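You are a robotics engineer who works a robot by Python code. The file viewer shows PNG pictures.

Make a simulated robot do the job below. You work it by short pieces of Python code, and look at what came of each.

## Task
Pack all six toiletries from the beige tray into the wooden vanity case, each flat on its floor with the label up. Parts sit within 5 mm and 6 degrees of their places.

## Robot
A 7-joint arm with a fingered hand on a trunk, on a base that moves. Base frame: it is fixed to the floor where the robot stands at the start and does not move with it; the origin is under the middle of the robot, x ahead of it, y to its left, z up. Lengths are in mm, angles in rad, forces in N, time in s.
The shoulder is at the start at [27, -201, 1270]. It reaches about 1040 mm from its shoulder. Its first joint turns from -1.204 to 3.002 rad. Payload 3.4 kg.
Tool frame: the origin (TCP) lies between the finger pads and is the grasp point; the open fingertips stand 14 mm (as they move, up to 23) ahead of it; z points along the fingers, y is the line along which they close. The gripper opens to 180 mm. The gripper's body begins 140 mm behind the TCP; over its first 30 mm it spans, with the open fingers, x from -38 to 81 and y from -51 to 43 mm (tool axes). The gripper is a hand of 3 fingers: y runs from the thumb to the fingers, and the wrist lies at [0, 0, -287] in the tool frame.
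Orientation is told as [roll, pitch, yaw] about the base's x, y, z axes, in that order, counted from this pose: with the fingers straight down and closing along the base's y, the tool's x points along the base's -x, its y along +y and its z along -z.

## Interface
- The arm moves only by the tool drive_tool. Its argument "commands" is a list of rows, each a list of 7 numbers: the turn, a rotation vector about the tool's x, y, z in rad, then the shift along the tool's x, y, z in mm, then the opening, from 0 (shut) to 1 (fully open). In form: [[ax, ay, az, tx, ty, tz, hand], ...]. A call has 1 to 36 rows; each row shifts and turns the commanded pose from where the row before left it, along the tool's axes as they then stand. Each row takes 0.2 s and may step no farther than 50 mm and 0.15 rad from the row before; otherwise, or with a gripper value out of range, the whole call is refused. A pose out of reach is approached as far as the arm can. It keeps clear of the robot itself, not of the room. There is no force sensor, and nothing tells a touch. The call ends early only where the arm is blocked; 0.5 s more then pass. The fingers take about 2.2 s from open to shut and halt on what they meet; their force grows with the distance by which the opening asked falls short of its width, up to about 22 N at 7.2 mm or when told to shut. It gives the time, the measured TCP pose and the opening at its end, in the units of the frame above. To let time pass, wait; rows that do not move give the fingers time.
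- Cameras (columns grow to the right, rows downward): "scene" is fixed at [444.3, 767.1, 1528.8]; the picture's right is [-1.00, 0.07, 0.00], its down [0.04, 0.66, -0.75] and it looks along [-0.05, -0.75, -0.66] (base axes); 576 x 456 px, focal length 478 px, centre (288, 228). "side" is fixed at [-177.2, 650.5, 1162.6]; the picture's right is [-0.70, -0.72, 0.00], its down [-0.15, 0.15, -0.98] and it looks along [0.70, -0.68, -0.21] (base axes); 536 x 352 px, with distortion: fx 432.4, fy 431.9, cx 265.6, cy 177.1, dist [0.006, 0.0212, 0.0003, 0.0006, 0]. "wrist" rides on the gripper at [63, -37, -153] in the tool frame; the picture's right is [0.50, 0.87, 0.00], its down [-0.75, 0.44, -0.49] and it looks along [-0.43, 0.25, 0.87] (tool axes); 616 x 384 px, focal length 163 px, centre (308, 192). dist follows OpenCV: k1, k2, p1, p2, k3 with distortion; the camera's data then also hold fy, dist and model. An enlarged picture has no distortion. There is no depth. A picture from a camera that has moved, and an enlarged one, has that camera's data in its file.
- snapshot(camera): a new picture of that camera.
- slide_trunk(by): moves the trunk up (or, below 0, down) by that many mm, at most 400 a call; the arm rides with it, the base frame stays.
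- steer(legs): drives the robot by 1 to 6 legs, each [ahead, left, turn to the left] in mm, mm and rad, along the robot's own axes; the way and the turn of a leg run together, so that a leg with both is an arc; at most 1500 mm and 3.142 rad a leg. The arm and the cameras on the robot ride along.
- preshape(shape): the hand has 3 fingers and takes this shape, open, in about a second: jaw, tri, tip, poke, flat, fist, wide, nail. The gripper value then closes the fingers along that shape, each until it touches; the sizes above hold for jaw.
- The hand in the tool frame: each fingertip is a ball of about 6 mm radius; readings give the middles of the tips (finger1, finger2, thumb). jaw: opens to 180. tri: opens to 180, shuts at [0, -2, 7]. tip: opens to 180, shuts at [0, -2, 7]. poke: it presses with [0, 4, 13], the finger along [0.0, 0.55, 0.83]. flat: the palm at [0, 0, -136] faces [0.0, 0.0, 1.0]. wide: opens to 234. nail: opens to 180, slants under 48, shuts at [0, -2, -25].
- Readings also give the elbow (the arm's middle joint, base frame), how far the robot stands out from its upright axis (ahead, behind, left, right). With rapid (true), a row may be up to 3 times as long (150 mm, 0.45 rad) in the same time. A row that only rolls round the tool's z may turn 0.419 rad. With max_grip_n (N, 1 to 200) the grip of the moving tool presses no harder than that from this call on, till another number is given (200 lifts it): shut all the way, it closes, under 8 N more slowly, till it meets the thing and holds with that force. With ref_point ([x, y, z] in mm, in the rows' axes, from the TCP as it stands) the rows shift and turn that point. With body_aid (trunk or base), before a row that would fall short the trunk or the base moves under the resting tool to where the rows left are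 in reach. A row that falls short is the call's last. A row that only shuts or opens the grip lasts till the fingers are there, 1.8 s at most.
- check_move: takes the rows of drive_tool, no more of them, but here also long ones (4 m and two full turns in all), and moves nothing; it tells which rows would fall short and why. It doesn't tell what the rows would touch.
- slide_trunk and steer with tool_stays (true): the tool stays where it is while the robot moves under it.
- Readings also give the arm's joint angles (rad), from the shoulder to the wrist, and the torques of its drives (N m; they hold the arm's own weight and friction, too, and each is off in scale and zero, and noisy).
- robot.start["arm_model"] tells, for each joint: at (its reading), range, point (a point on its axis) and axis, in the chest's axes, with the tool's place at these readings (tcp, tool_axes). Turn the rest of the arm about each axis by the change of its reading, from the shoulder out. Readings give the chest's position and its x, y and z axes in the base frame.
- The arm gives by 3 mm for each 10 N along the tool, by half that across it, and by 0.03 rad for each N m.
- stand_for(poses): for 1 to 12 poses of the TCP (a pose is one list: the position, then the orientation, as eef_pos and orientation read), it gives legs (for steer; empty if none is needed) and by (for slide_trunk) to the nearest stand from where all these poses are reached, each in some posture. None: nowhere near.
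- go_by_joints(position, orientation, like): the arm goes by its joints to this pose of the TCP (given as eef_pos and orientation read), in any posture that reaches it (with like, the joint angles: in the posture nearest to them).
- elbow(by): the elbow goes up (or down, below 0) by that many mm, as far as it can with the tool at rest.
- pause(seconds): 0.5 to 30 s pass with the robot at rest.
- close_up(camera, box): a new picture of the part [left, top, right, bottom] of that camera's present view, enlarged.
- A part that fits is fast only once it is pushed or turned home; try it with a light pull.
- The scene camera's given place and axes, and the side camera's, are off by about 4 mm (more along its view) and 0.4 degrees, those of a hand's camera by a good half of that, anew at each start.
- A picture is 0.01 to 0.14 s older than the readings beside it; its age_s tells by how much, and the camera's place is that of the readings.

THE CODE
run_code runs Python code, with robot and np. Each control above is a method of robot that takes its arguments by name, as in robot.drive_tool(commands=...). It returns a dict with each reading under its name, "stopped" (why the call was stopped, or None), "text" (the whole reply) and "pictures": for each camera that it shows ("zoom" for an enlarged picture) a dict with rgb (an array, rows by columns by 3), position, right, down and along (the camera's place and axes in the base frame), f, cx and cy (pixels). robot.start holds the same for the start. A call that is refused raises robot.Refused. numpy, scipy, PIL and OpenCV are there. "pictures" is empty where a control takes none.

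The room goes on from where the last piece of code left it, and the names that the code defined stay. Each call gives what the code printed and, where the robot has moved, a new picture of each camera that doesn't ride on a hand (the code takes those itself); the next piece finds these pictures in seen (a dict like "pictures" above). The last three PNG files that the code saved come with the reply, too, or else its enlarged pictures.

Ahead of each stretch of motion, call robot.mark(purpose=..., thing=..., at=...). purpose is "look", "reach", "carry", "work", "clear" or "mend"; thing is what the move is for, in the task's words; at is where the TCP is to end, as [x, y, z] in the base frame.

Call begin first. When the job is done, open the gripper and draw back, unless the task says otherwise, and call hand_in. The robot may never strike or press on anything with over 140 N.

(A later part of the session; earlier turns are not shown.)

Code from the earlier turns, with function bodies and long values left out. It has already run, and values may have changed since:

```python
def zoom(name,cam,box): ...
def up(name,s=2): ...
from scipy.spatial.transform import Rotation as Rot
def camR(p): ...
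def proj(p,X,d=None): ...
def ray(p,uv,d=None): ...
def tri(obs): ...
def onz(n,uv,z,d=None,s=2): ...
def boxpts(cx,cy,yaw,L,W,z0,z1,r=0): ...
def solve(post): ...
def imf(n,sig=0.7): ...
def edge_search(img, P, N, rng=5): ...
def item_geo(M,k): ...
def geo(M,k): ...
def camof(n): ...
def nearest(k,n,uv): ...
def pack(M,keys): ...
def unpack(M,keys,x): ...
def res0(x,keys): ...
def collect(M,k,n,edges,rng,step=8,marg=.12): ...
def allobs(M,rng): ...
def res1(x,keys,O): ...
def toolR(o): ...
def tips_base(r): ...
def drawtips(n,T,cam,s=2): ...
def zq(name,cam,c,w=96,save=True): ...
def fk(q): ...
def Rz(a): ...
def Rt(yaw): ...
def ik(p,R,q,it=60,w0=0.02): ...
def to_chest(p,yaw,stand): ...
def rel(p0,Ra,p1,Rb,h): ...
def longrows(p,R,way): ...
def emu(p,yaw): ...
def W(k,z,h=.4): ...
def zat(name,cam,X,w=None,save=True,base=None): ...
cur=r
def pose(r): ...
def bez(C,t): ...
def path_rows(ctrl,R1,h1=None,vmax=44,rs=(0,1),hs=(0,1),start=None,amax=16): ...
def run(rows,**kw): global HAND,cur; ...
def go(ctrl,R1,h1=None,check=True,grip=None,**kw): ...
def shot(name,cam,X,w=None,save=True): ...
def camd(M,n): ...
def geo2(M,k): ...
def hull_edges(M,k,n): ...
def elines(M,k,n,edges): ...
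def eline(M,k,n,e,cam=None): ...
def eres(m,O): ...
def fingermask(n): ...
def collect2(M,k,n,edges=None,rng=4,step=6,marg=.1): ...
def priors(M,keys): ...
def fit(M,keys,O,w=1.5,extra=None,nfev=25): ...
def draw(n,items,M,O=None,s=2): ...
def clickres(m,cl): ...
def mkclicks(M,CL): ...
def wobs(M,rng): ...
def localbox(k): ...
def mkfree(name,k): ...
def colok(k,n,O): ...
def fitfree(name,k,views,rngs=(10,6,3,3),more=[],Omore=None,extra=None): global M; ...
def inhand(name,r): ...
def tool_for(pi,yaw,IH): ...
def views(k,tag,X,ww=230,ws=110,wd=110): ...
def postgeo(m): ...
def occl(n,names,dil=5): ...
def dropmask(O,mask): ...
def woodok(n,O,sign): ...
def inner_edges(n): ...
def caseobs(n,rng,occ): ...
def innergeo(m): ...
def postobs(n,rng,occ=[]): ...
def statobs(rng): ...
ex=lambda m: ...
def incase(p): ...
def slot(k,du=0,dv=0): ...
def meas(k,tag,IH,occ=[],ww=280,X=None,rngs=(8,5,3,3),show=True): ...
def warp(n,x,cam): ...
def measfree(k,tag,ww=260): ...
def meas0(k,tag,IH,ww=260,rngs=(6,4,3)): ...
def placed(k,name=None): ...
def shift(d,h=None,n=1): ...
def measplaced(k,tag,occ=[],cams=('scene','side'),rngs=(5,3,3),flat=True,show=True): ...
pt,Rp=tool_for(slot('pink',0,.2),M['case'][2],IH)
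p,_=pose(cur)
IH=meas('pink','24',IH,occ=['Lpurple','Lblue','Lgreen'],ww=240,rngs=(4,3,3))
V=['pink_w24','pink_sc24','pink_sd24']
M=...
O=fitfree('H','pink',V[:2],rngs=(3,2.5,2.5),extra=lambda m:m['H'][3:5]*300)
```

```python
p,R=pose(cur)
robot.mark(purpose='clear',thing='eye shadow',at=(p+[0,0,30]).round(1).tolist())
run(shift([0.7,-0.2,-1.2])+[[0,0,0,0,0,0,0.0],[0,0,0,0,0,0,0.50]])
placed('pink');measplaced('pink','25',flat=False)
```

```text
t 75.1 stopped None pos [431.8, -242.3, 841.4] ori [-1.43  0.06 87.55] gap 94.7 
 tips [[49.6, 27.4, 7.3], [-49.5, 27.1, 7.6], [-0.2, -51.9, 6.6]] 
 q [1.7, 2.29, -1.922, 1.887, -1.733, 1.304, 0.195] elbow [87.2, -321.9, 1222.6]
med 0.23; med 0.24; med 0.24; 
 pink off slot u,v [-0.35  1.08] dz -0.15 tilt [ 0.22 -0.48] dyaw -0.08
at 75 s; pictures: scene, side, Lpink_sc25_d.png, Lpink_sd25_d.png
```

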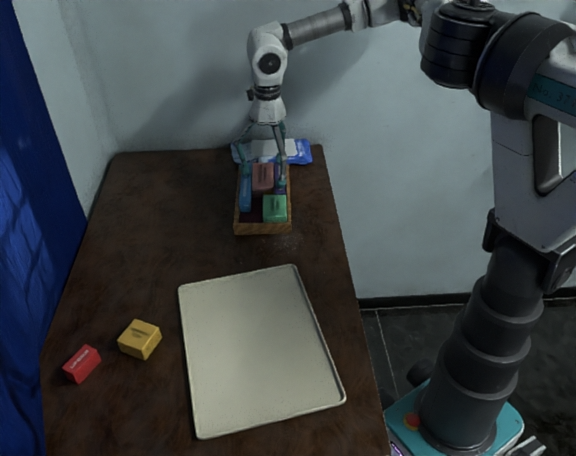

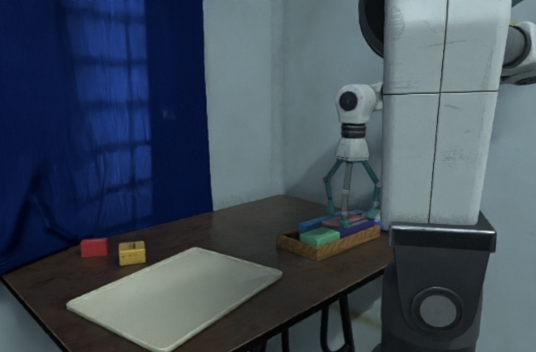

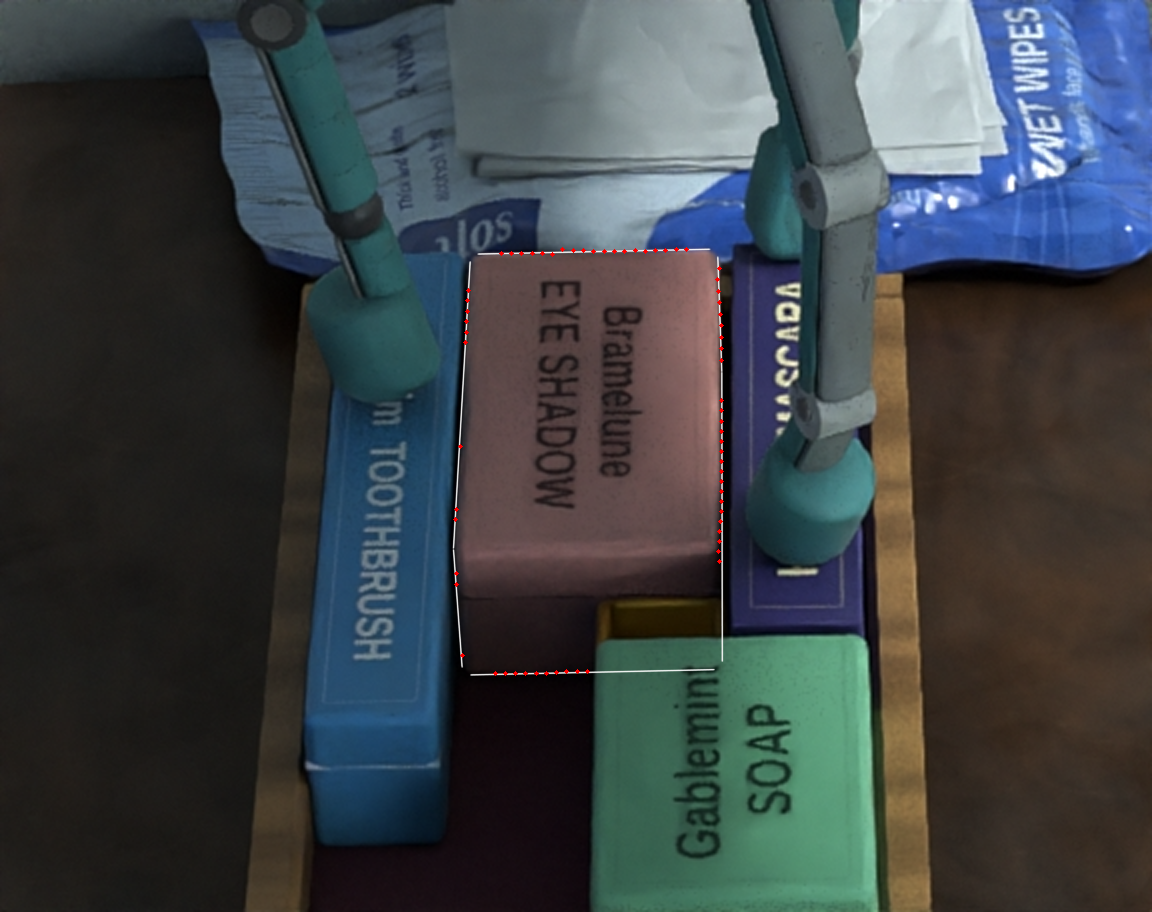

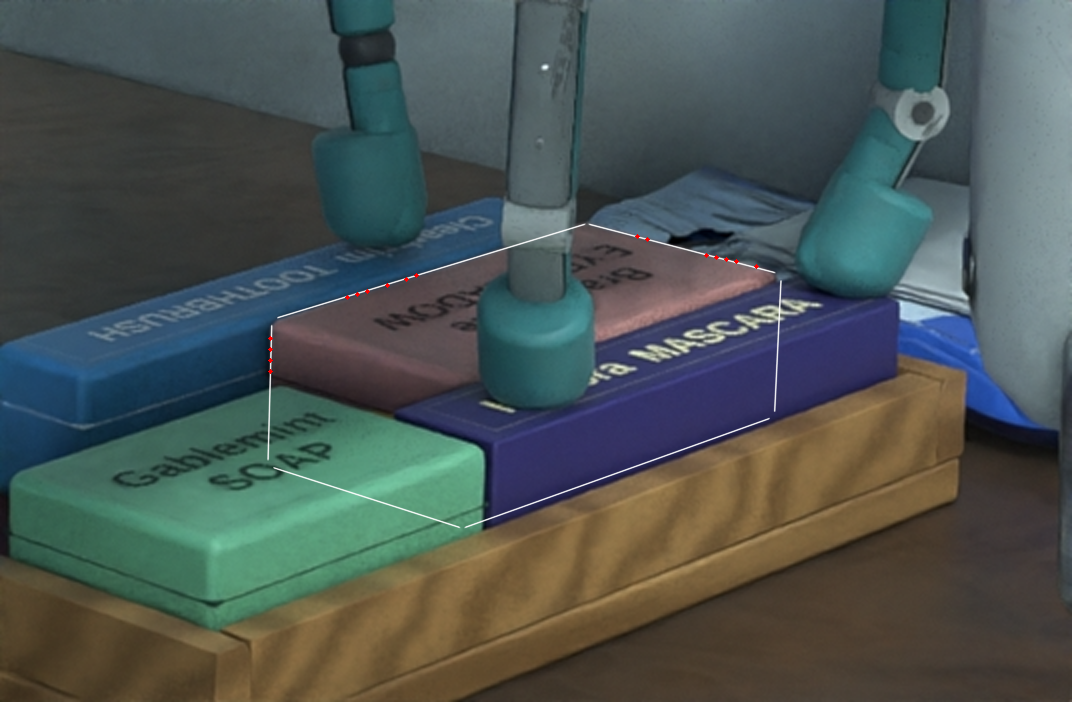

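```python
p,R=pose(cur)
m=M['yellow'];Rg=Rt(m[2]-np.pi/2)
pg=np.array([m[0],m[1],812.5])+Rg@[0,-6,0];print(pg)
robot.mark(purpose='reach',thing='face powder',at=pg.round(1).tolist())
go([p+[0,0,100],pg+[0,0,130],pg+[0,0,26]],Rg,0.48,rs=(.15,.95),hs=(.25,.85),vmax=44,amax=13);
measfree('yellow','26',200)
```

```text
[689.71 220.84 812.5 ]
t 79.2 stopped None pos [690.2, 223.3, 838.4] ori [ 0.06 -0.34 63.83] gap 87.8 
 tips [[44.0, 25.0, 7.1], [-43.7, 25.6, 7.1], [0.0, -50.5, 7.7]] 
 q [1.587, 0.923, -1.883, 1.3, -1.496, 1.25, 1.349] elbow [498.8, -58.9, 1238.4]
med 0.27; med 0.27; med 0.27; 
 H [684.42 223.52 797.15] [ -0.43  -0.19 153.64]
P [ 0.73  0.11 -0.18] [ 0.01 -0.13 -0.02] in hand [ 2.6   5.24 41.24]
at 79 s; pictures: scene, side, yellow_w26_d.png, yellow_sc26_d.png, yellow_sd26_d.png
```

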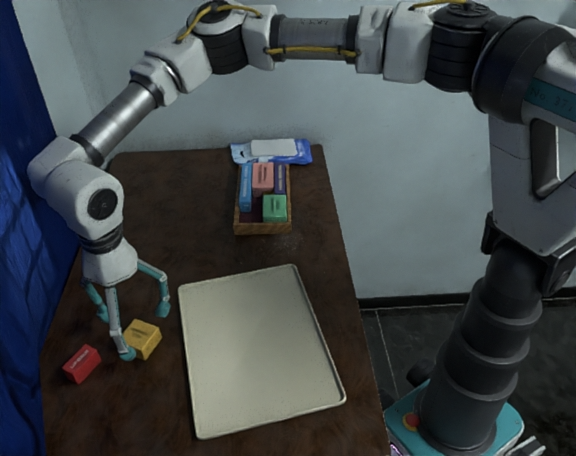

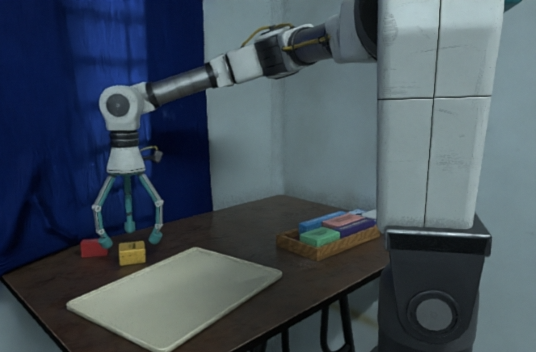

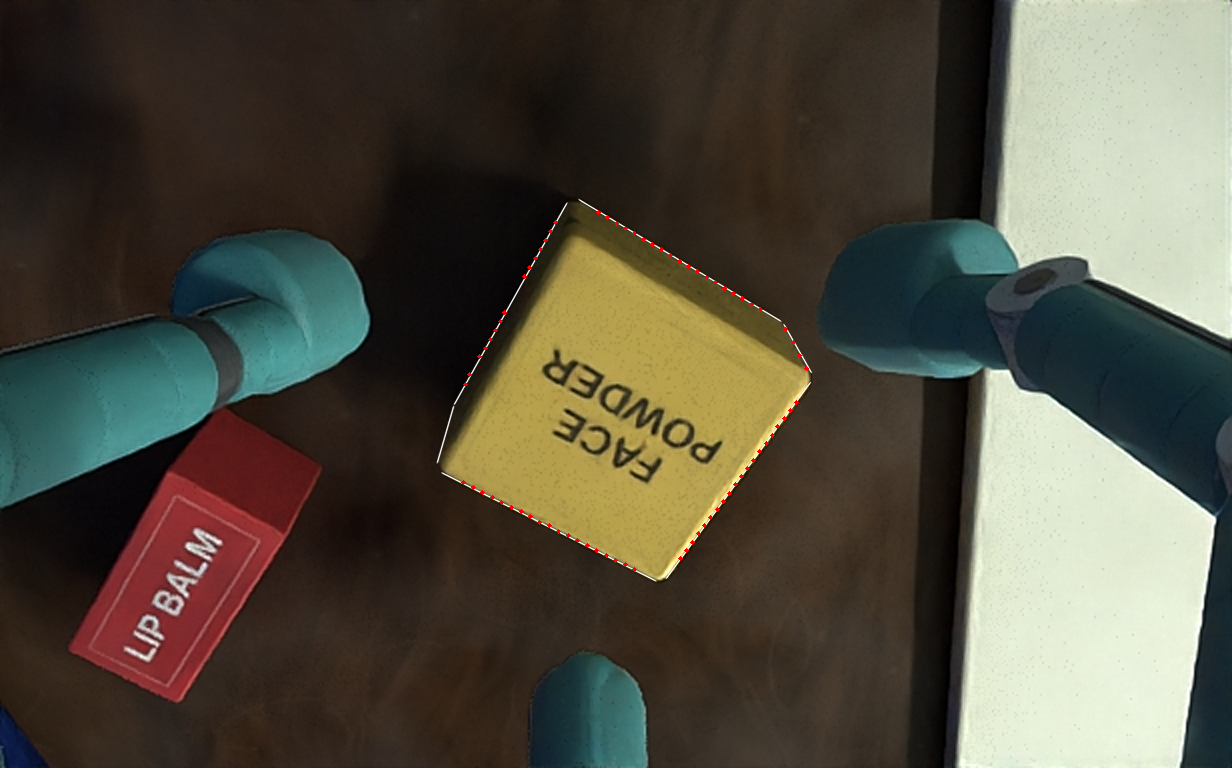

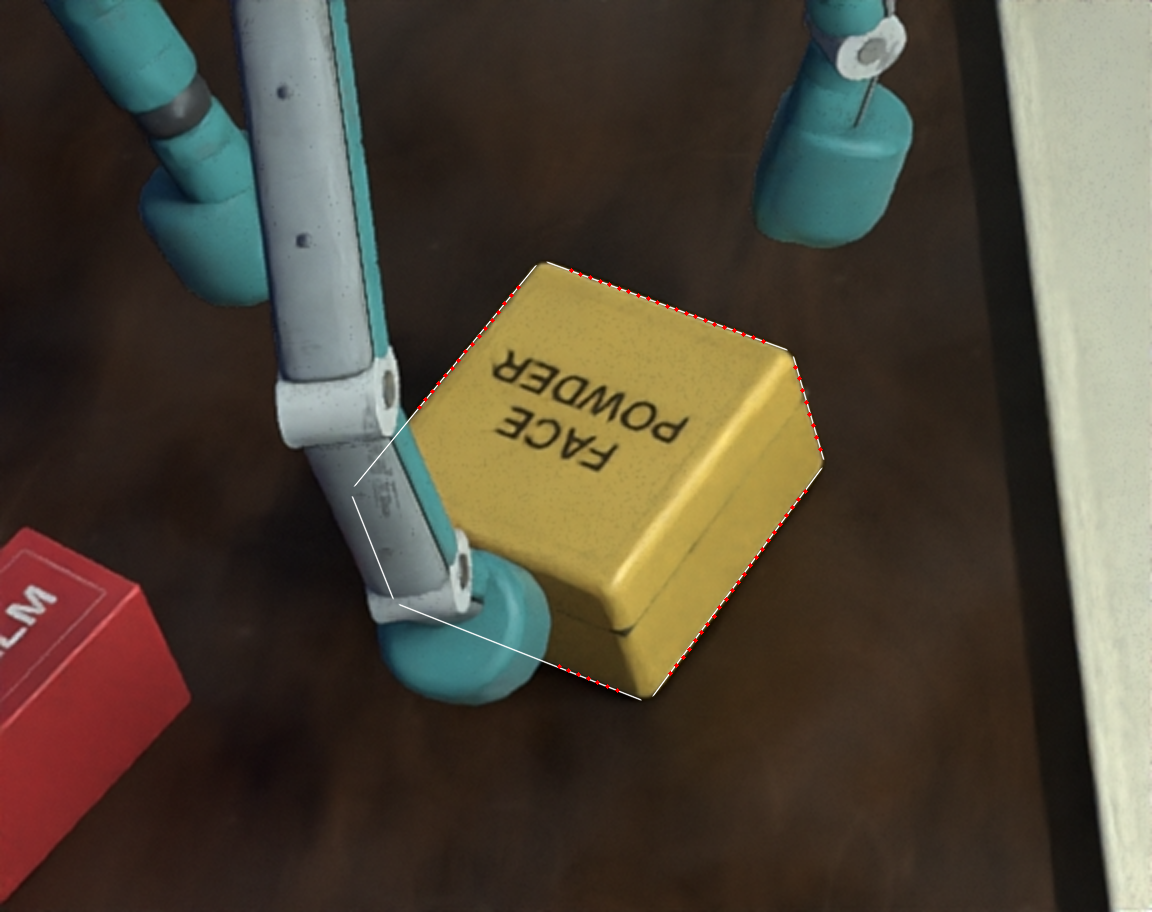

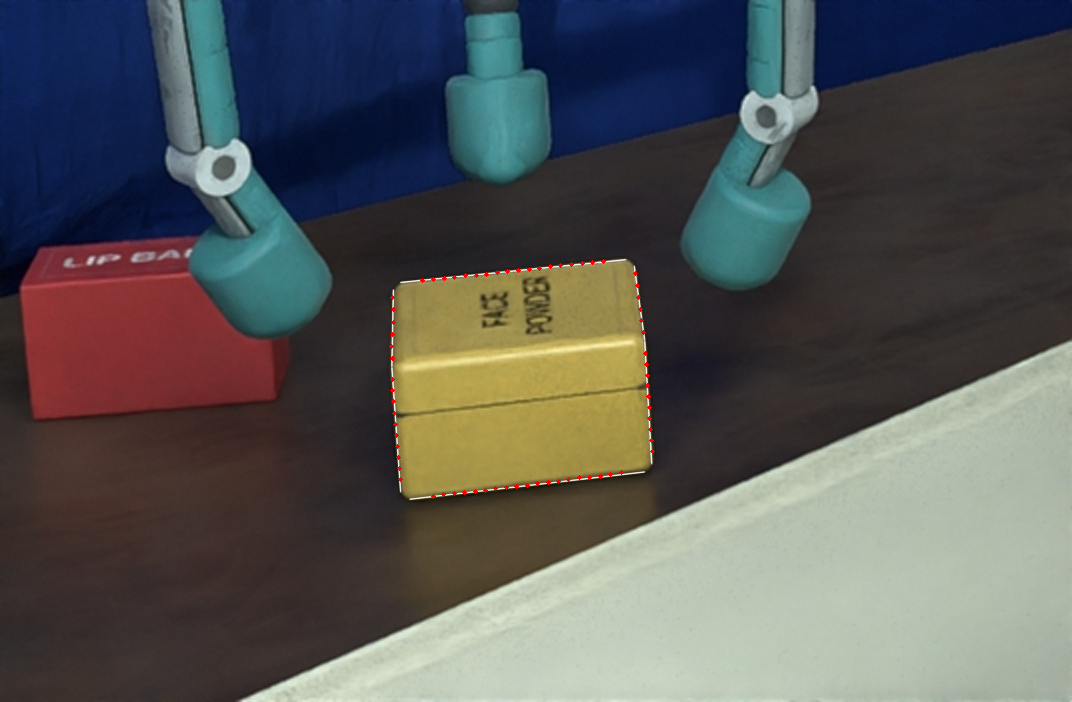

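```python
p,R=pose(cur);M['H'][3:5]=0
pg=np.r_[M['H'][:2],813.2]+Rg@[0,-5,0]
go([np.r_[pg[:2],p[2]-6],pg],Rg,0.46,amax=7);
IH=inhand('H',cur);print(IH[0])
run([[0,0,0,0,0,0,0.0]]*2,max_grip_n=12)
IH=meas0('yellow','27',IH,200,rngs=(12,7,4,3))
```

```text
t 80.5 stopped None pos [688.5, 220.8, 813.2] ori [ 0.06  0.17 63.37] gap 82.8 
 tips [[40.0, 24.2, 6.8], [-41.4, 23.9, 7.2], [0.4, -47.9, 7.3]] 
 q [1.545, 0.908, -1.887, 1.278, -1.504, 1.218, 1.353] elbow [499.6, -55.5, 1225.9]
[-0.65  4.84 16.06]
t 83.7 stopped None pos [686.2, 219.9, 814.0] ori [ 0.11  0.06 63.48] gap 30.9 
 tips [[30.7, 16.1, 6.9], [-32.2, 16.9, 6.5], [-0.5, -2.4, 4.1]] 
 q [1.545, 0.913, -1.885, 1.283, -1.504, 1.216, 1.351] elbow [498.9, -57.5, 1227.9]
med 1.12; med 0.53; med 0.5; med 0.38; 
 H [678.57 224.12 798.28] [ -0.92   2.76 154.72]
P [ 0.03 -0.04 -0.03] in hand [-0.39  8.68 15.73]
at 84 s; pictures: scene, side, yellow_w27_d.png, yellow_sc27_d.png, yellow_sd27_d.png
```

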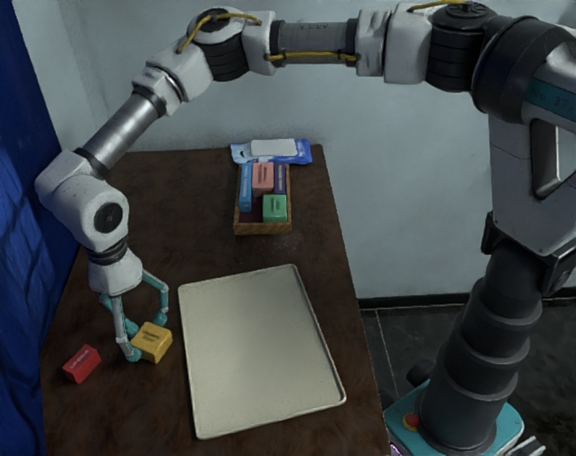

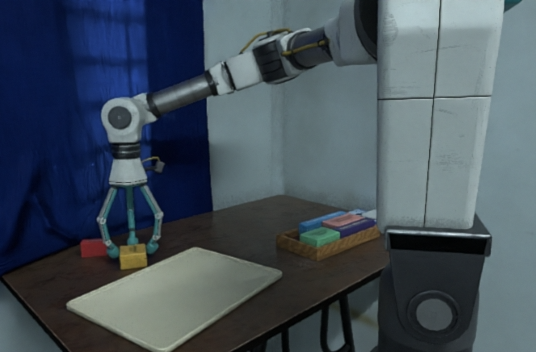

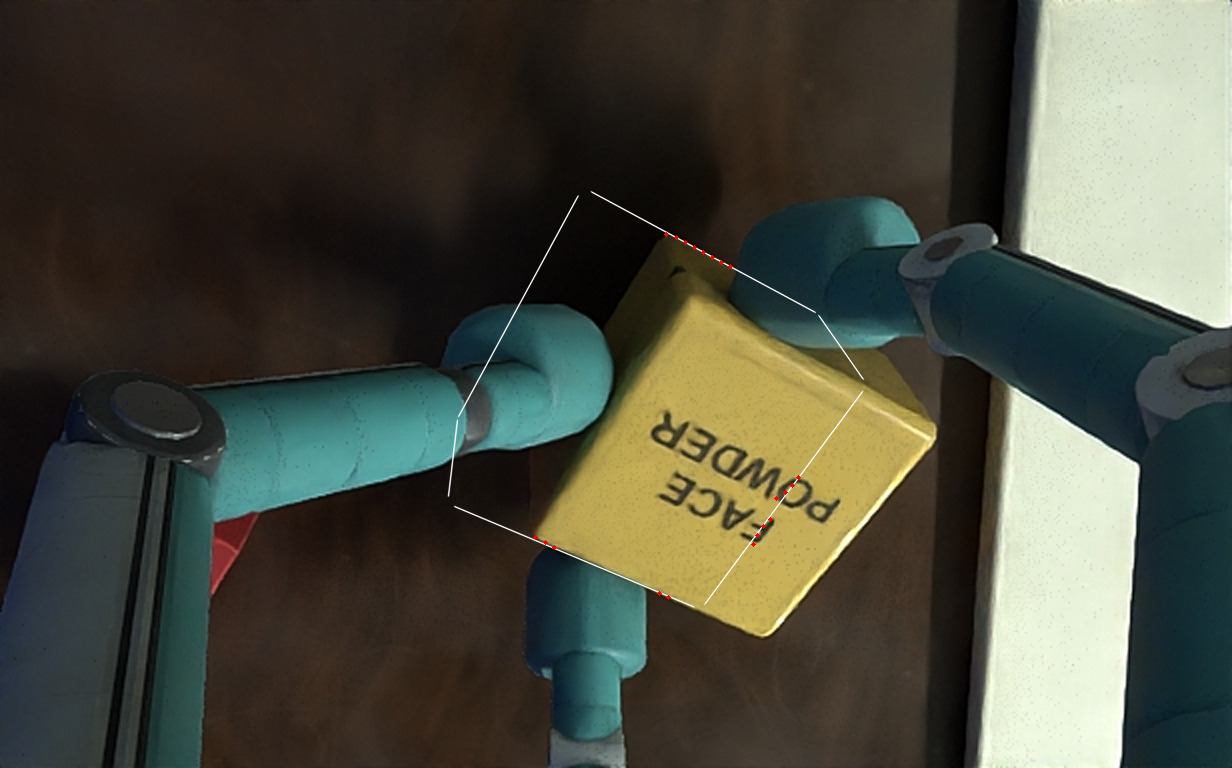

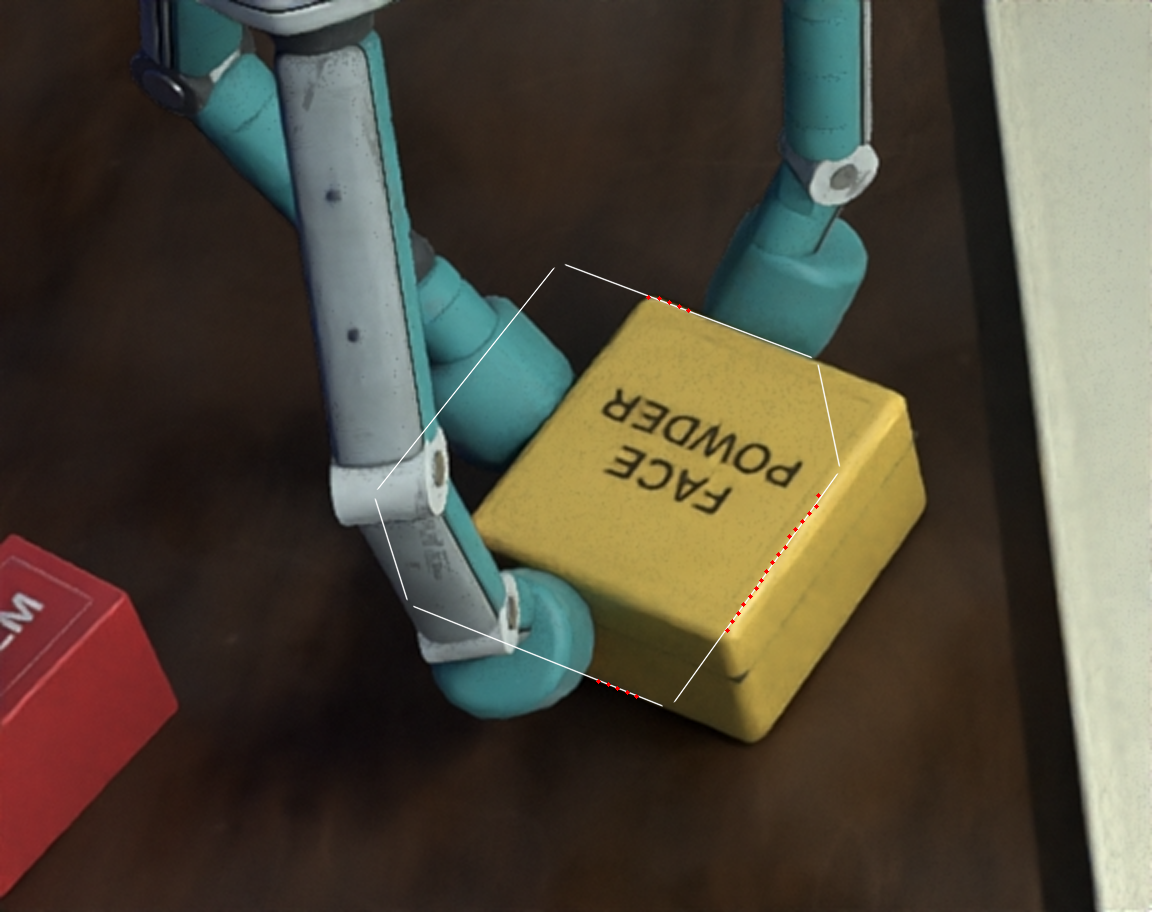

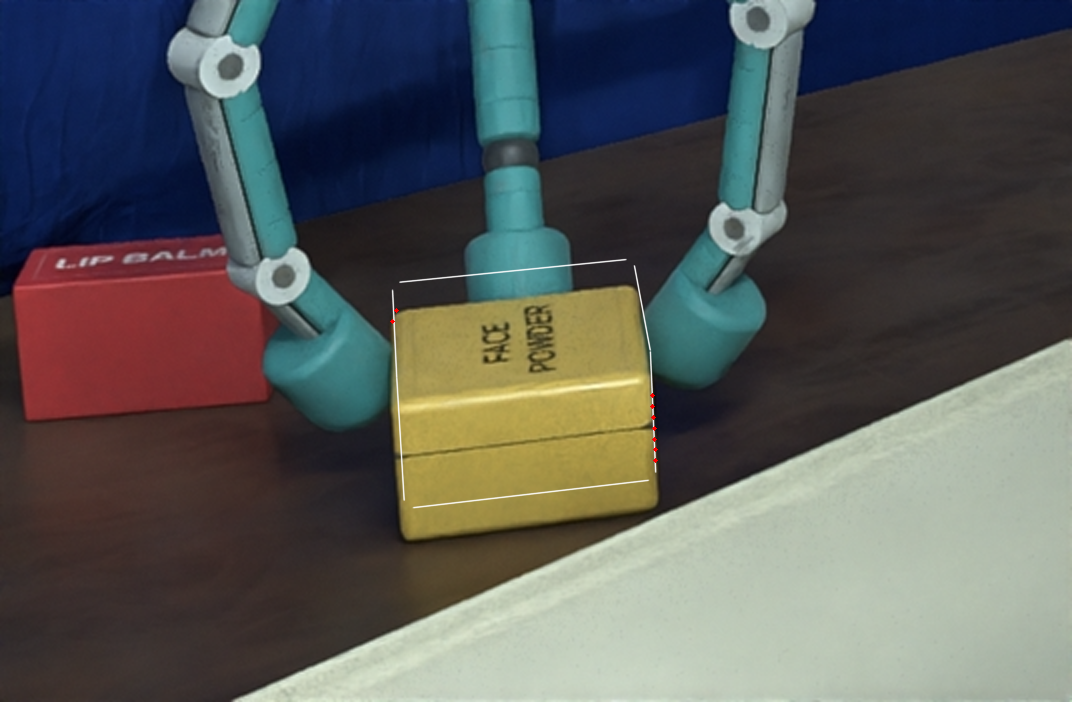

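```python
p,R=pose(cur);IH=(np.array([-0.7,30,16.5]),R.T@Rz(np.radians(153.6)))
IH=meas0('yellow','27b',IH,200,rngs=(10,6,4,3))
```

```text
med 0.33; med 0.38; med 0.33; med 0.36; 
 H [662.43 232.29 797.92] [ -0.07   1.48 153.68]
P [ 0.76  0.52 -0.25] in hand [-0.49 26.76 16.13]
at 84 s; pictures: yellow_w27b_d.png, yellow_sc27b_d.png, yellow_sd27b_d.png
```

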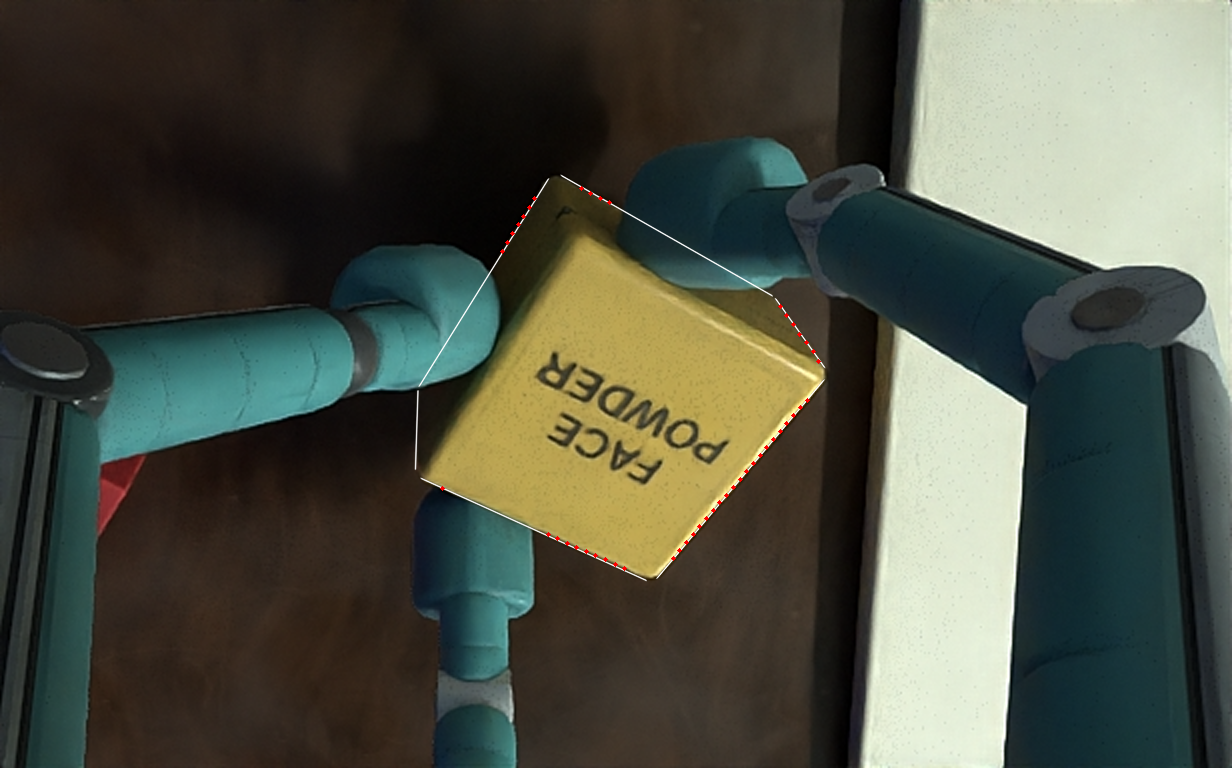

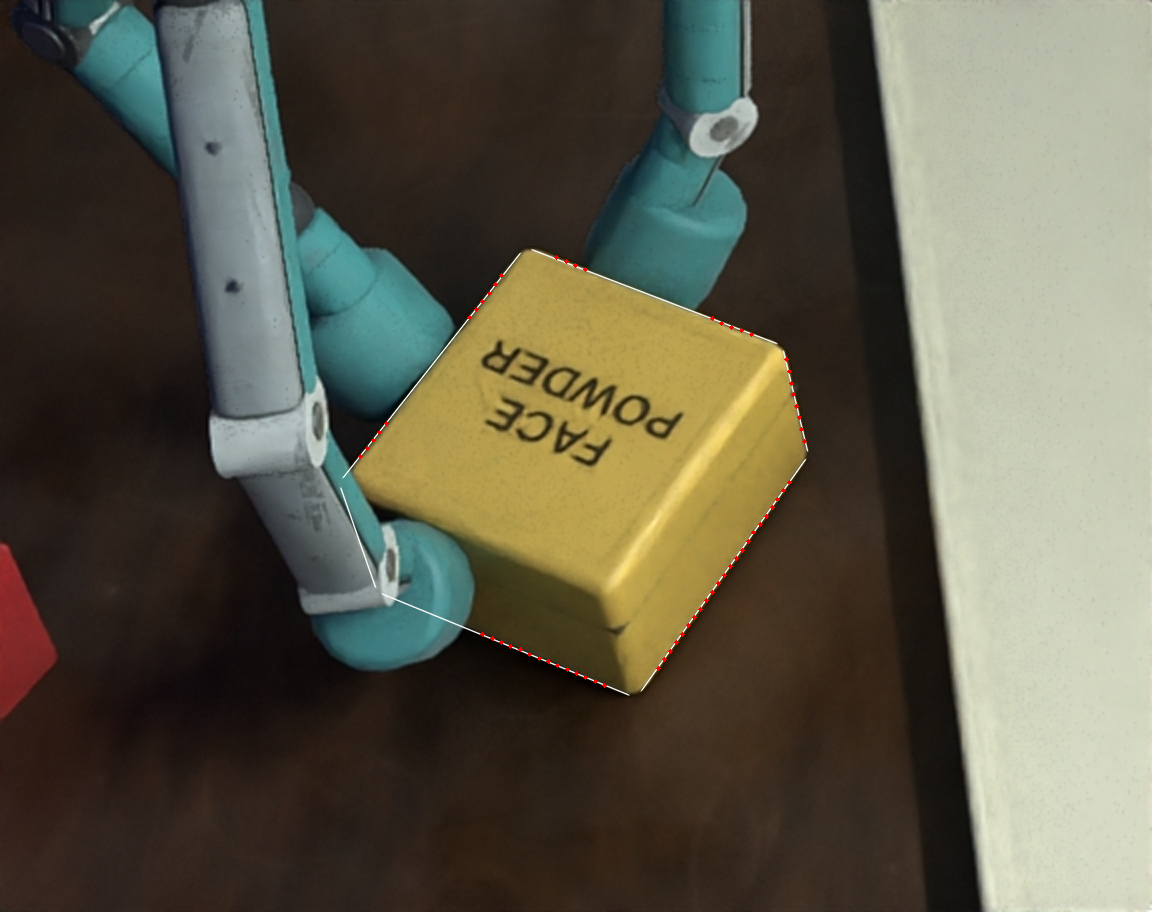

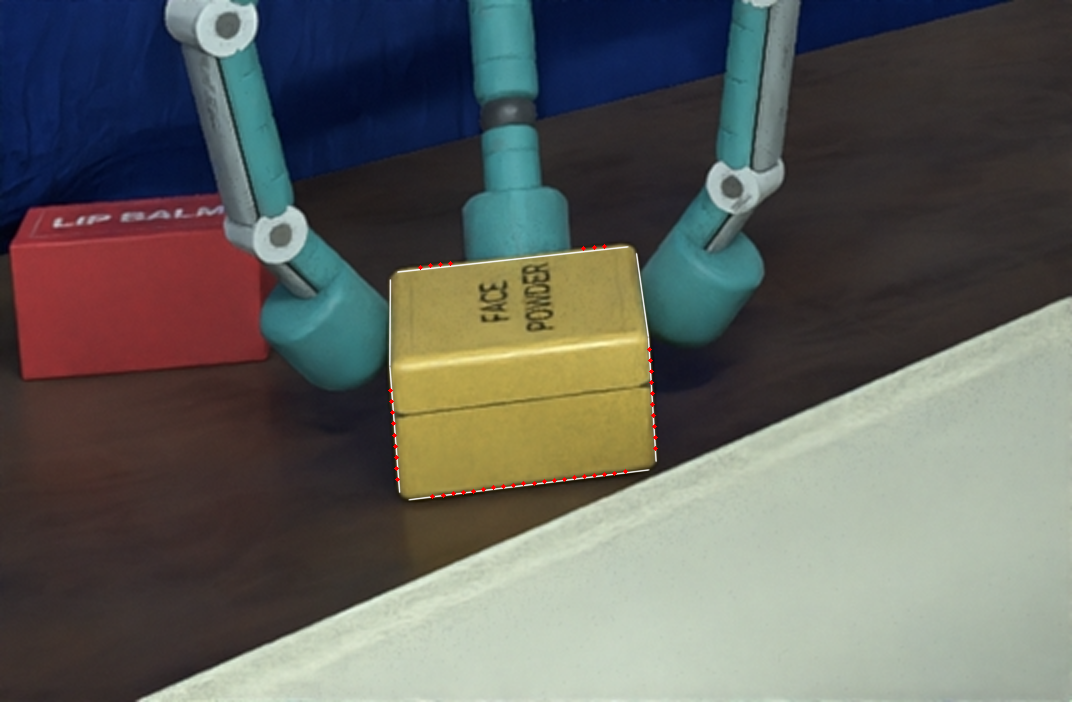

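```python
pt,Rp=tool_for(slot('yellow'),M['case'][2],IH);print(pt)
robot.mark(purpose='carry',thing='face powder',at=(pt+[0,0,15]).round(1).tolist())
p,_=pose(cur)
rows,way=path_rows([p+[0,0,120],pt+[0,0,130],pt+[0,0,45]],Rt(M['case'][2]-np.pi/2),None,vmax=34,amax=8,rs=(.12,.85))
for w in way: print(w[0].round(),end=' ')
t=robot.check_move(commands=rows)['text'];print(t[:200])
def meas(k,tag,IH,occ=[],ww=240,rngs=(8,5,3,3),show=True,init=None,use=(0,1,2)):
    global M
    p,R=pose(cur);M['H']=np.r_[p+R@IH[0],Rot.from_matrix(R@IH[1]).as_euler('xyz')] if init is None else np.array(init);mkfree('H',k)
    V=views(k,tag,M['H'][:3],ww)
    for rng in(6,4): M=fit(M,['P'+tag],caseobs(V[0],rng,['H']+occ),nfev=10)
    h0=M['H'].copy()
    O=fitfree('H',k,[V[i] for i in use],rngs=rngs,more=['P'+tag],Omore=lambda rng:caseobs(V[0],3,['H']+occ),extra=lambda m:(m['H'][3:5]-h0[3:5])*30)
    O+=caseobs(V[0],3,['H']+occ);IH=inhand('H',cur)
    print('P',M['P'+tag][:3],np.degrees(M['P'+tag][3:]),'in hand',IH[0])
    print('off slot u,v',incase(M['H'])-incase(slot(k)),'dz',M['H'][2]-slot(k)[2],'dyaw',(np.degrees(M['H'][5]-M['case'][2])+45)%90-45)
    if show:
        for n in V:draw(n,['H'],M,O)
    return IH
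OCC=['Lpurple','Lblue','Lgreen','Lpink']
if t.startswith('every'):
    run(rows)
    IH=meas('yellow','28',IH,occ=OCC,ww=220)
```

```text
[ 478.02 -131.48  823.27]
[686. 220. 819.] [684. 217. 832.] [679. 208. 850.] [668. 189. 870.] [653. 164. 886.] [637. 137. 897.] [621. 110. 906.] [604.  82. 912.] [588.  53. 917.] [571.  25. 920.] [554.  -4. 920.] [537. -32. 919.] [520. -61. 916.] [503. -89. 909.] [ 490. -112.  898.] [ 481. -126.  886.] [ 478. -131.  874.] [ 478. -131.  868.] every row is in reach
fingertips at the last pose, as now bent (base frame): [[450.0, -115.0, 861.0], [512.0, -117.0, 861.0], [479.0, -134.0, 863.0]]
t 88.7 stopped None pos [479.9, -131.5, 868.0] ori [-0.23  0.   -2.29] gap 29.9 
 tips [[30.4, 17.7, 6.4], [-32.2, 16.9, 6.5], [-0.5, -2.4, 4.1]] 
 q [1.632, 2.033, -1.822, 1.995, -1.686, 1.37, 2.108] elbow [185.5, -324.1, 1235.2]
med 0.1; med 0.13; med 0.21; med 0.19; med 0.19; med 0.19; 
 H [ 482.96 -104.18  851.31] [ 0.47  4.31 87.2 ]
P [ 0.3   0.01 -0.14] [-0.   -0.05  0.01] in hand [-1.96 27.49 16.58]
off slot u,v [0.28 3.28] dz 43.420623772167005 dyaw -0.4602748294092578
at 89 s; pictures: scene, side, yellow_w28_d.png, yellow_sc28_d.png, yellow_sd28_d.png
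```

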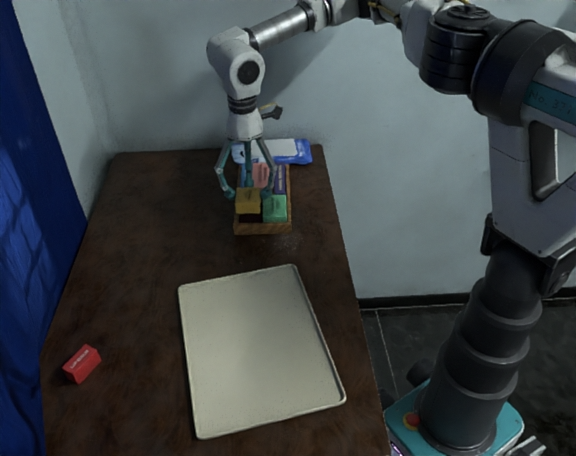

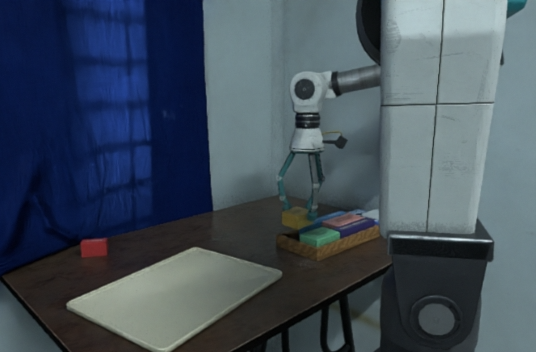

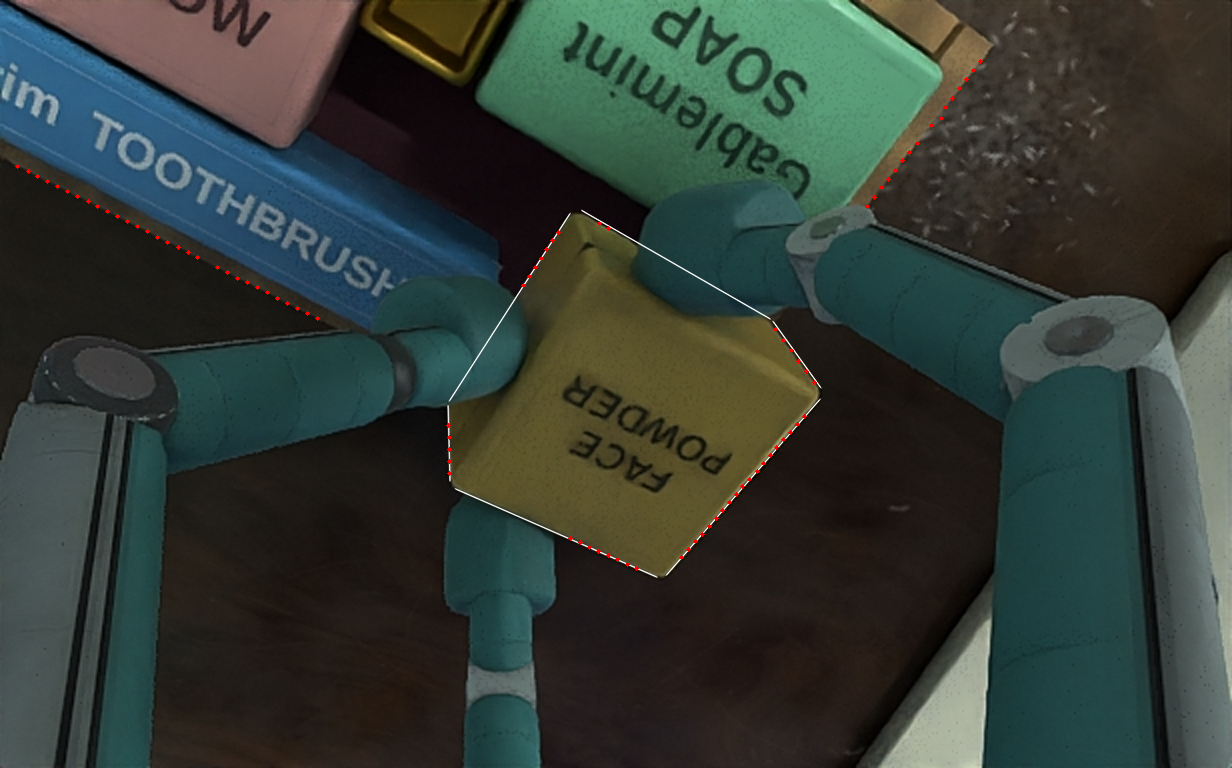

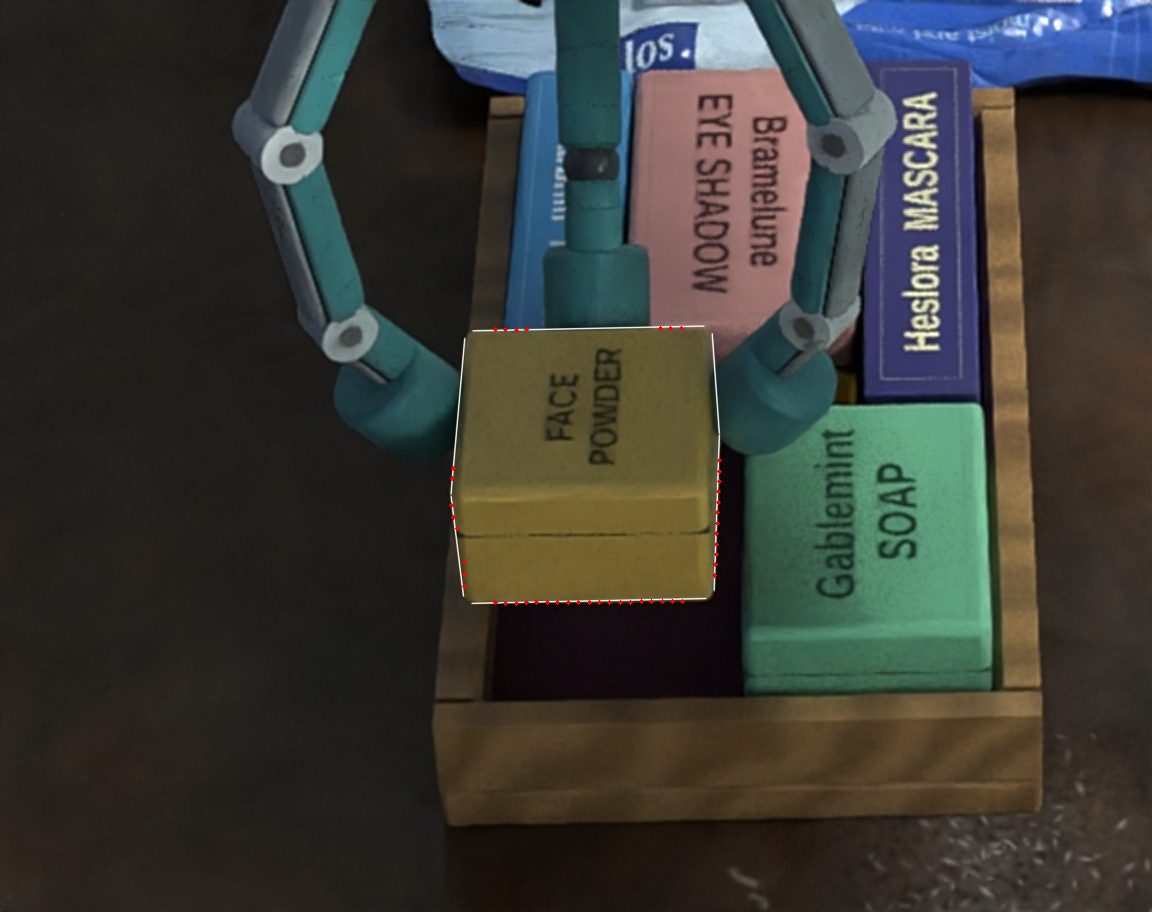

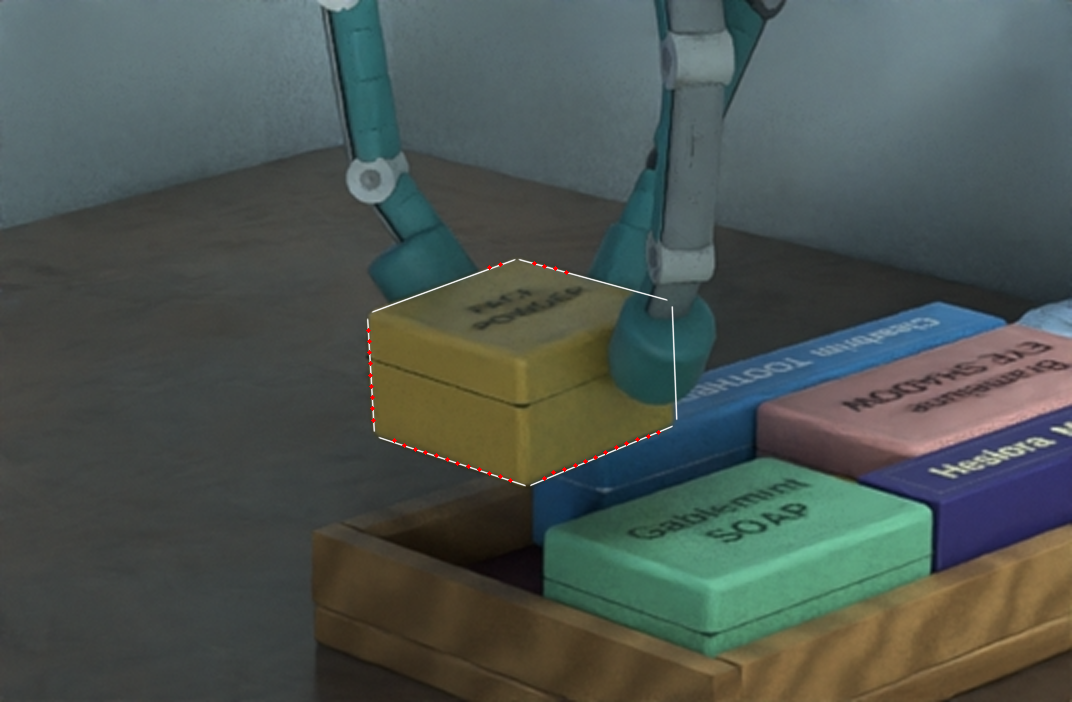

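```python
pt,Rp=tool_for(slot('yellow',0.1,-.3),M['case'][2],IH);p,_=pose(cur)
go([np.r_[pt[:2],pt[2]+42],np.r_[pt[:2],pt[2]+40],pt+[0,0,24]],Rp,None,vmax=5,amax=2.5,rs=(0,.35));
IH=meas('yellow','29',IH,occ=OCC,ww=220,rngs=(6,4,3))
print(tips_base(cur))
```

```text
t 90.5 stopped None pos [475.3, -133.7, 847.3] ori [ 4.35 -0.57 -2.12] gap 29.9 
 tips [[29.5, 15.7, 7.5], [-32.2, 16.9, 6.5], [-0.5, -2.4, 4.1]] 
 q [1.634, 2.072, -1.892, 1.96, -1.641, 1.26, 2.019] elbow [170.4, -324.7, 1231.8]
med 0.31; med 0.27; med 0.15; med 0.18; med 0.17; 
 H [ 478.37 -103.75  831.95] [-0.76  0.01 88.09]
P [ 0.08 -0.58 -0.07] [-0.09 -0.01  0.03] in hand [-1.8  28.79 17.61]
off slot u,v [ 0.52 -1.33] dz 24.060035450203827 dyaw 0.4312054769707956
[[ 446.48 -116.4   840.72]
 [ 508.17 -117.56  842.42]
 [ 475.77 -135.8   843.03]]
at 91 s; pictures: scene, side, yellow_w29_d.png, yellow_sc29_d.png, yellow_sd29_d.png
```

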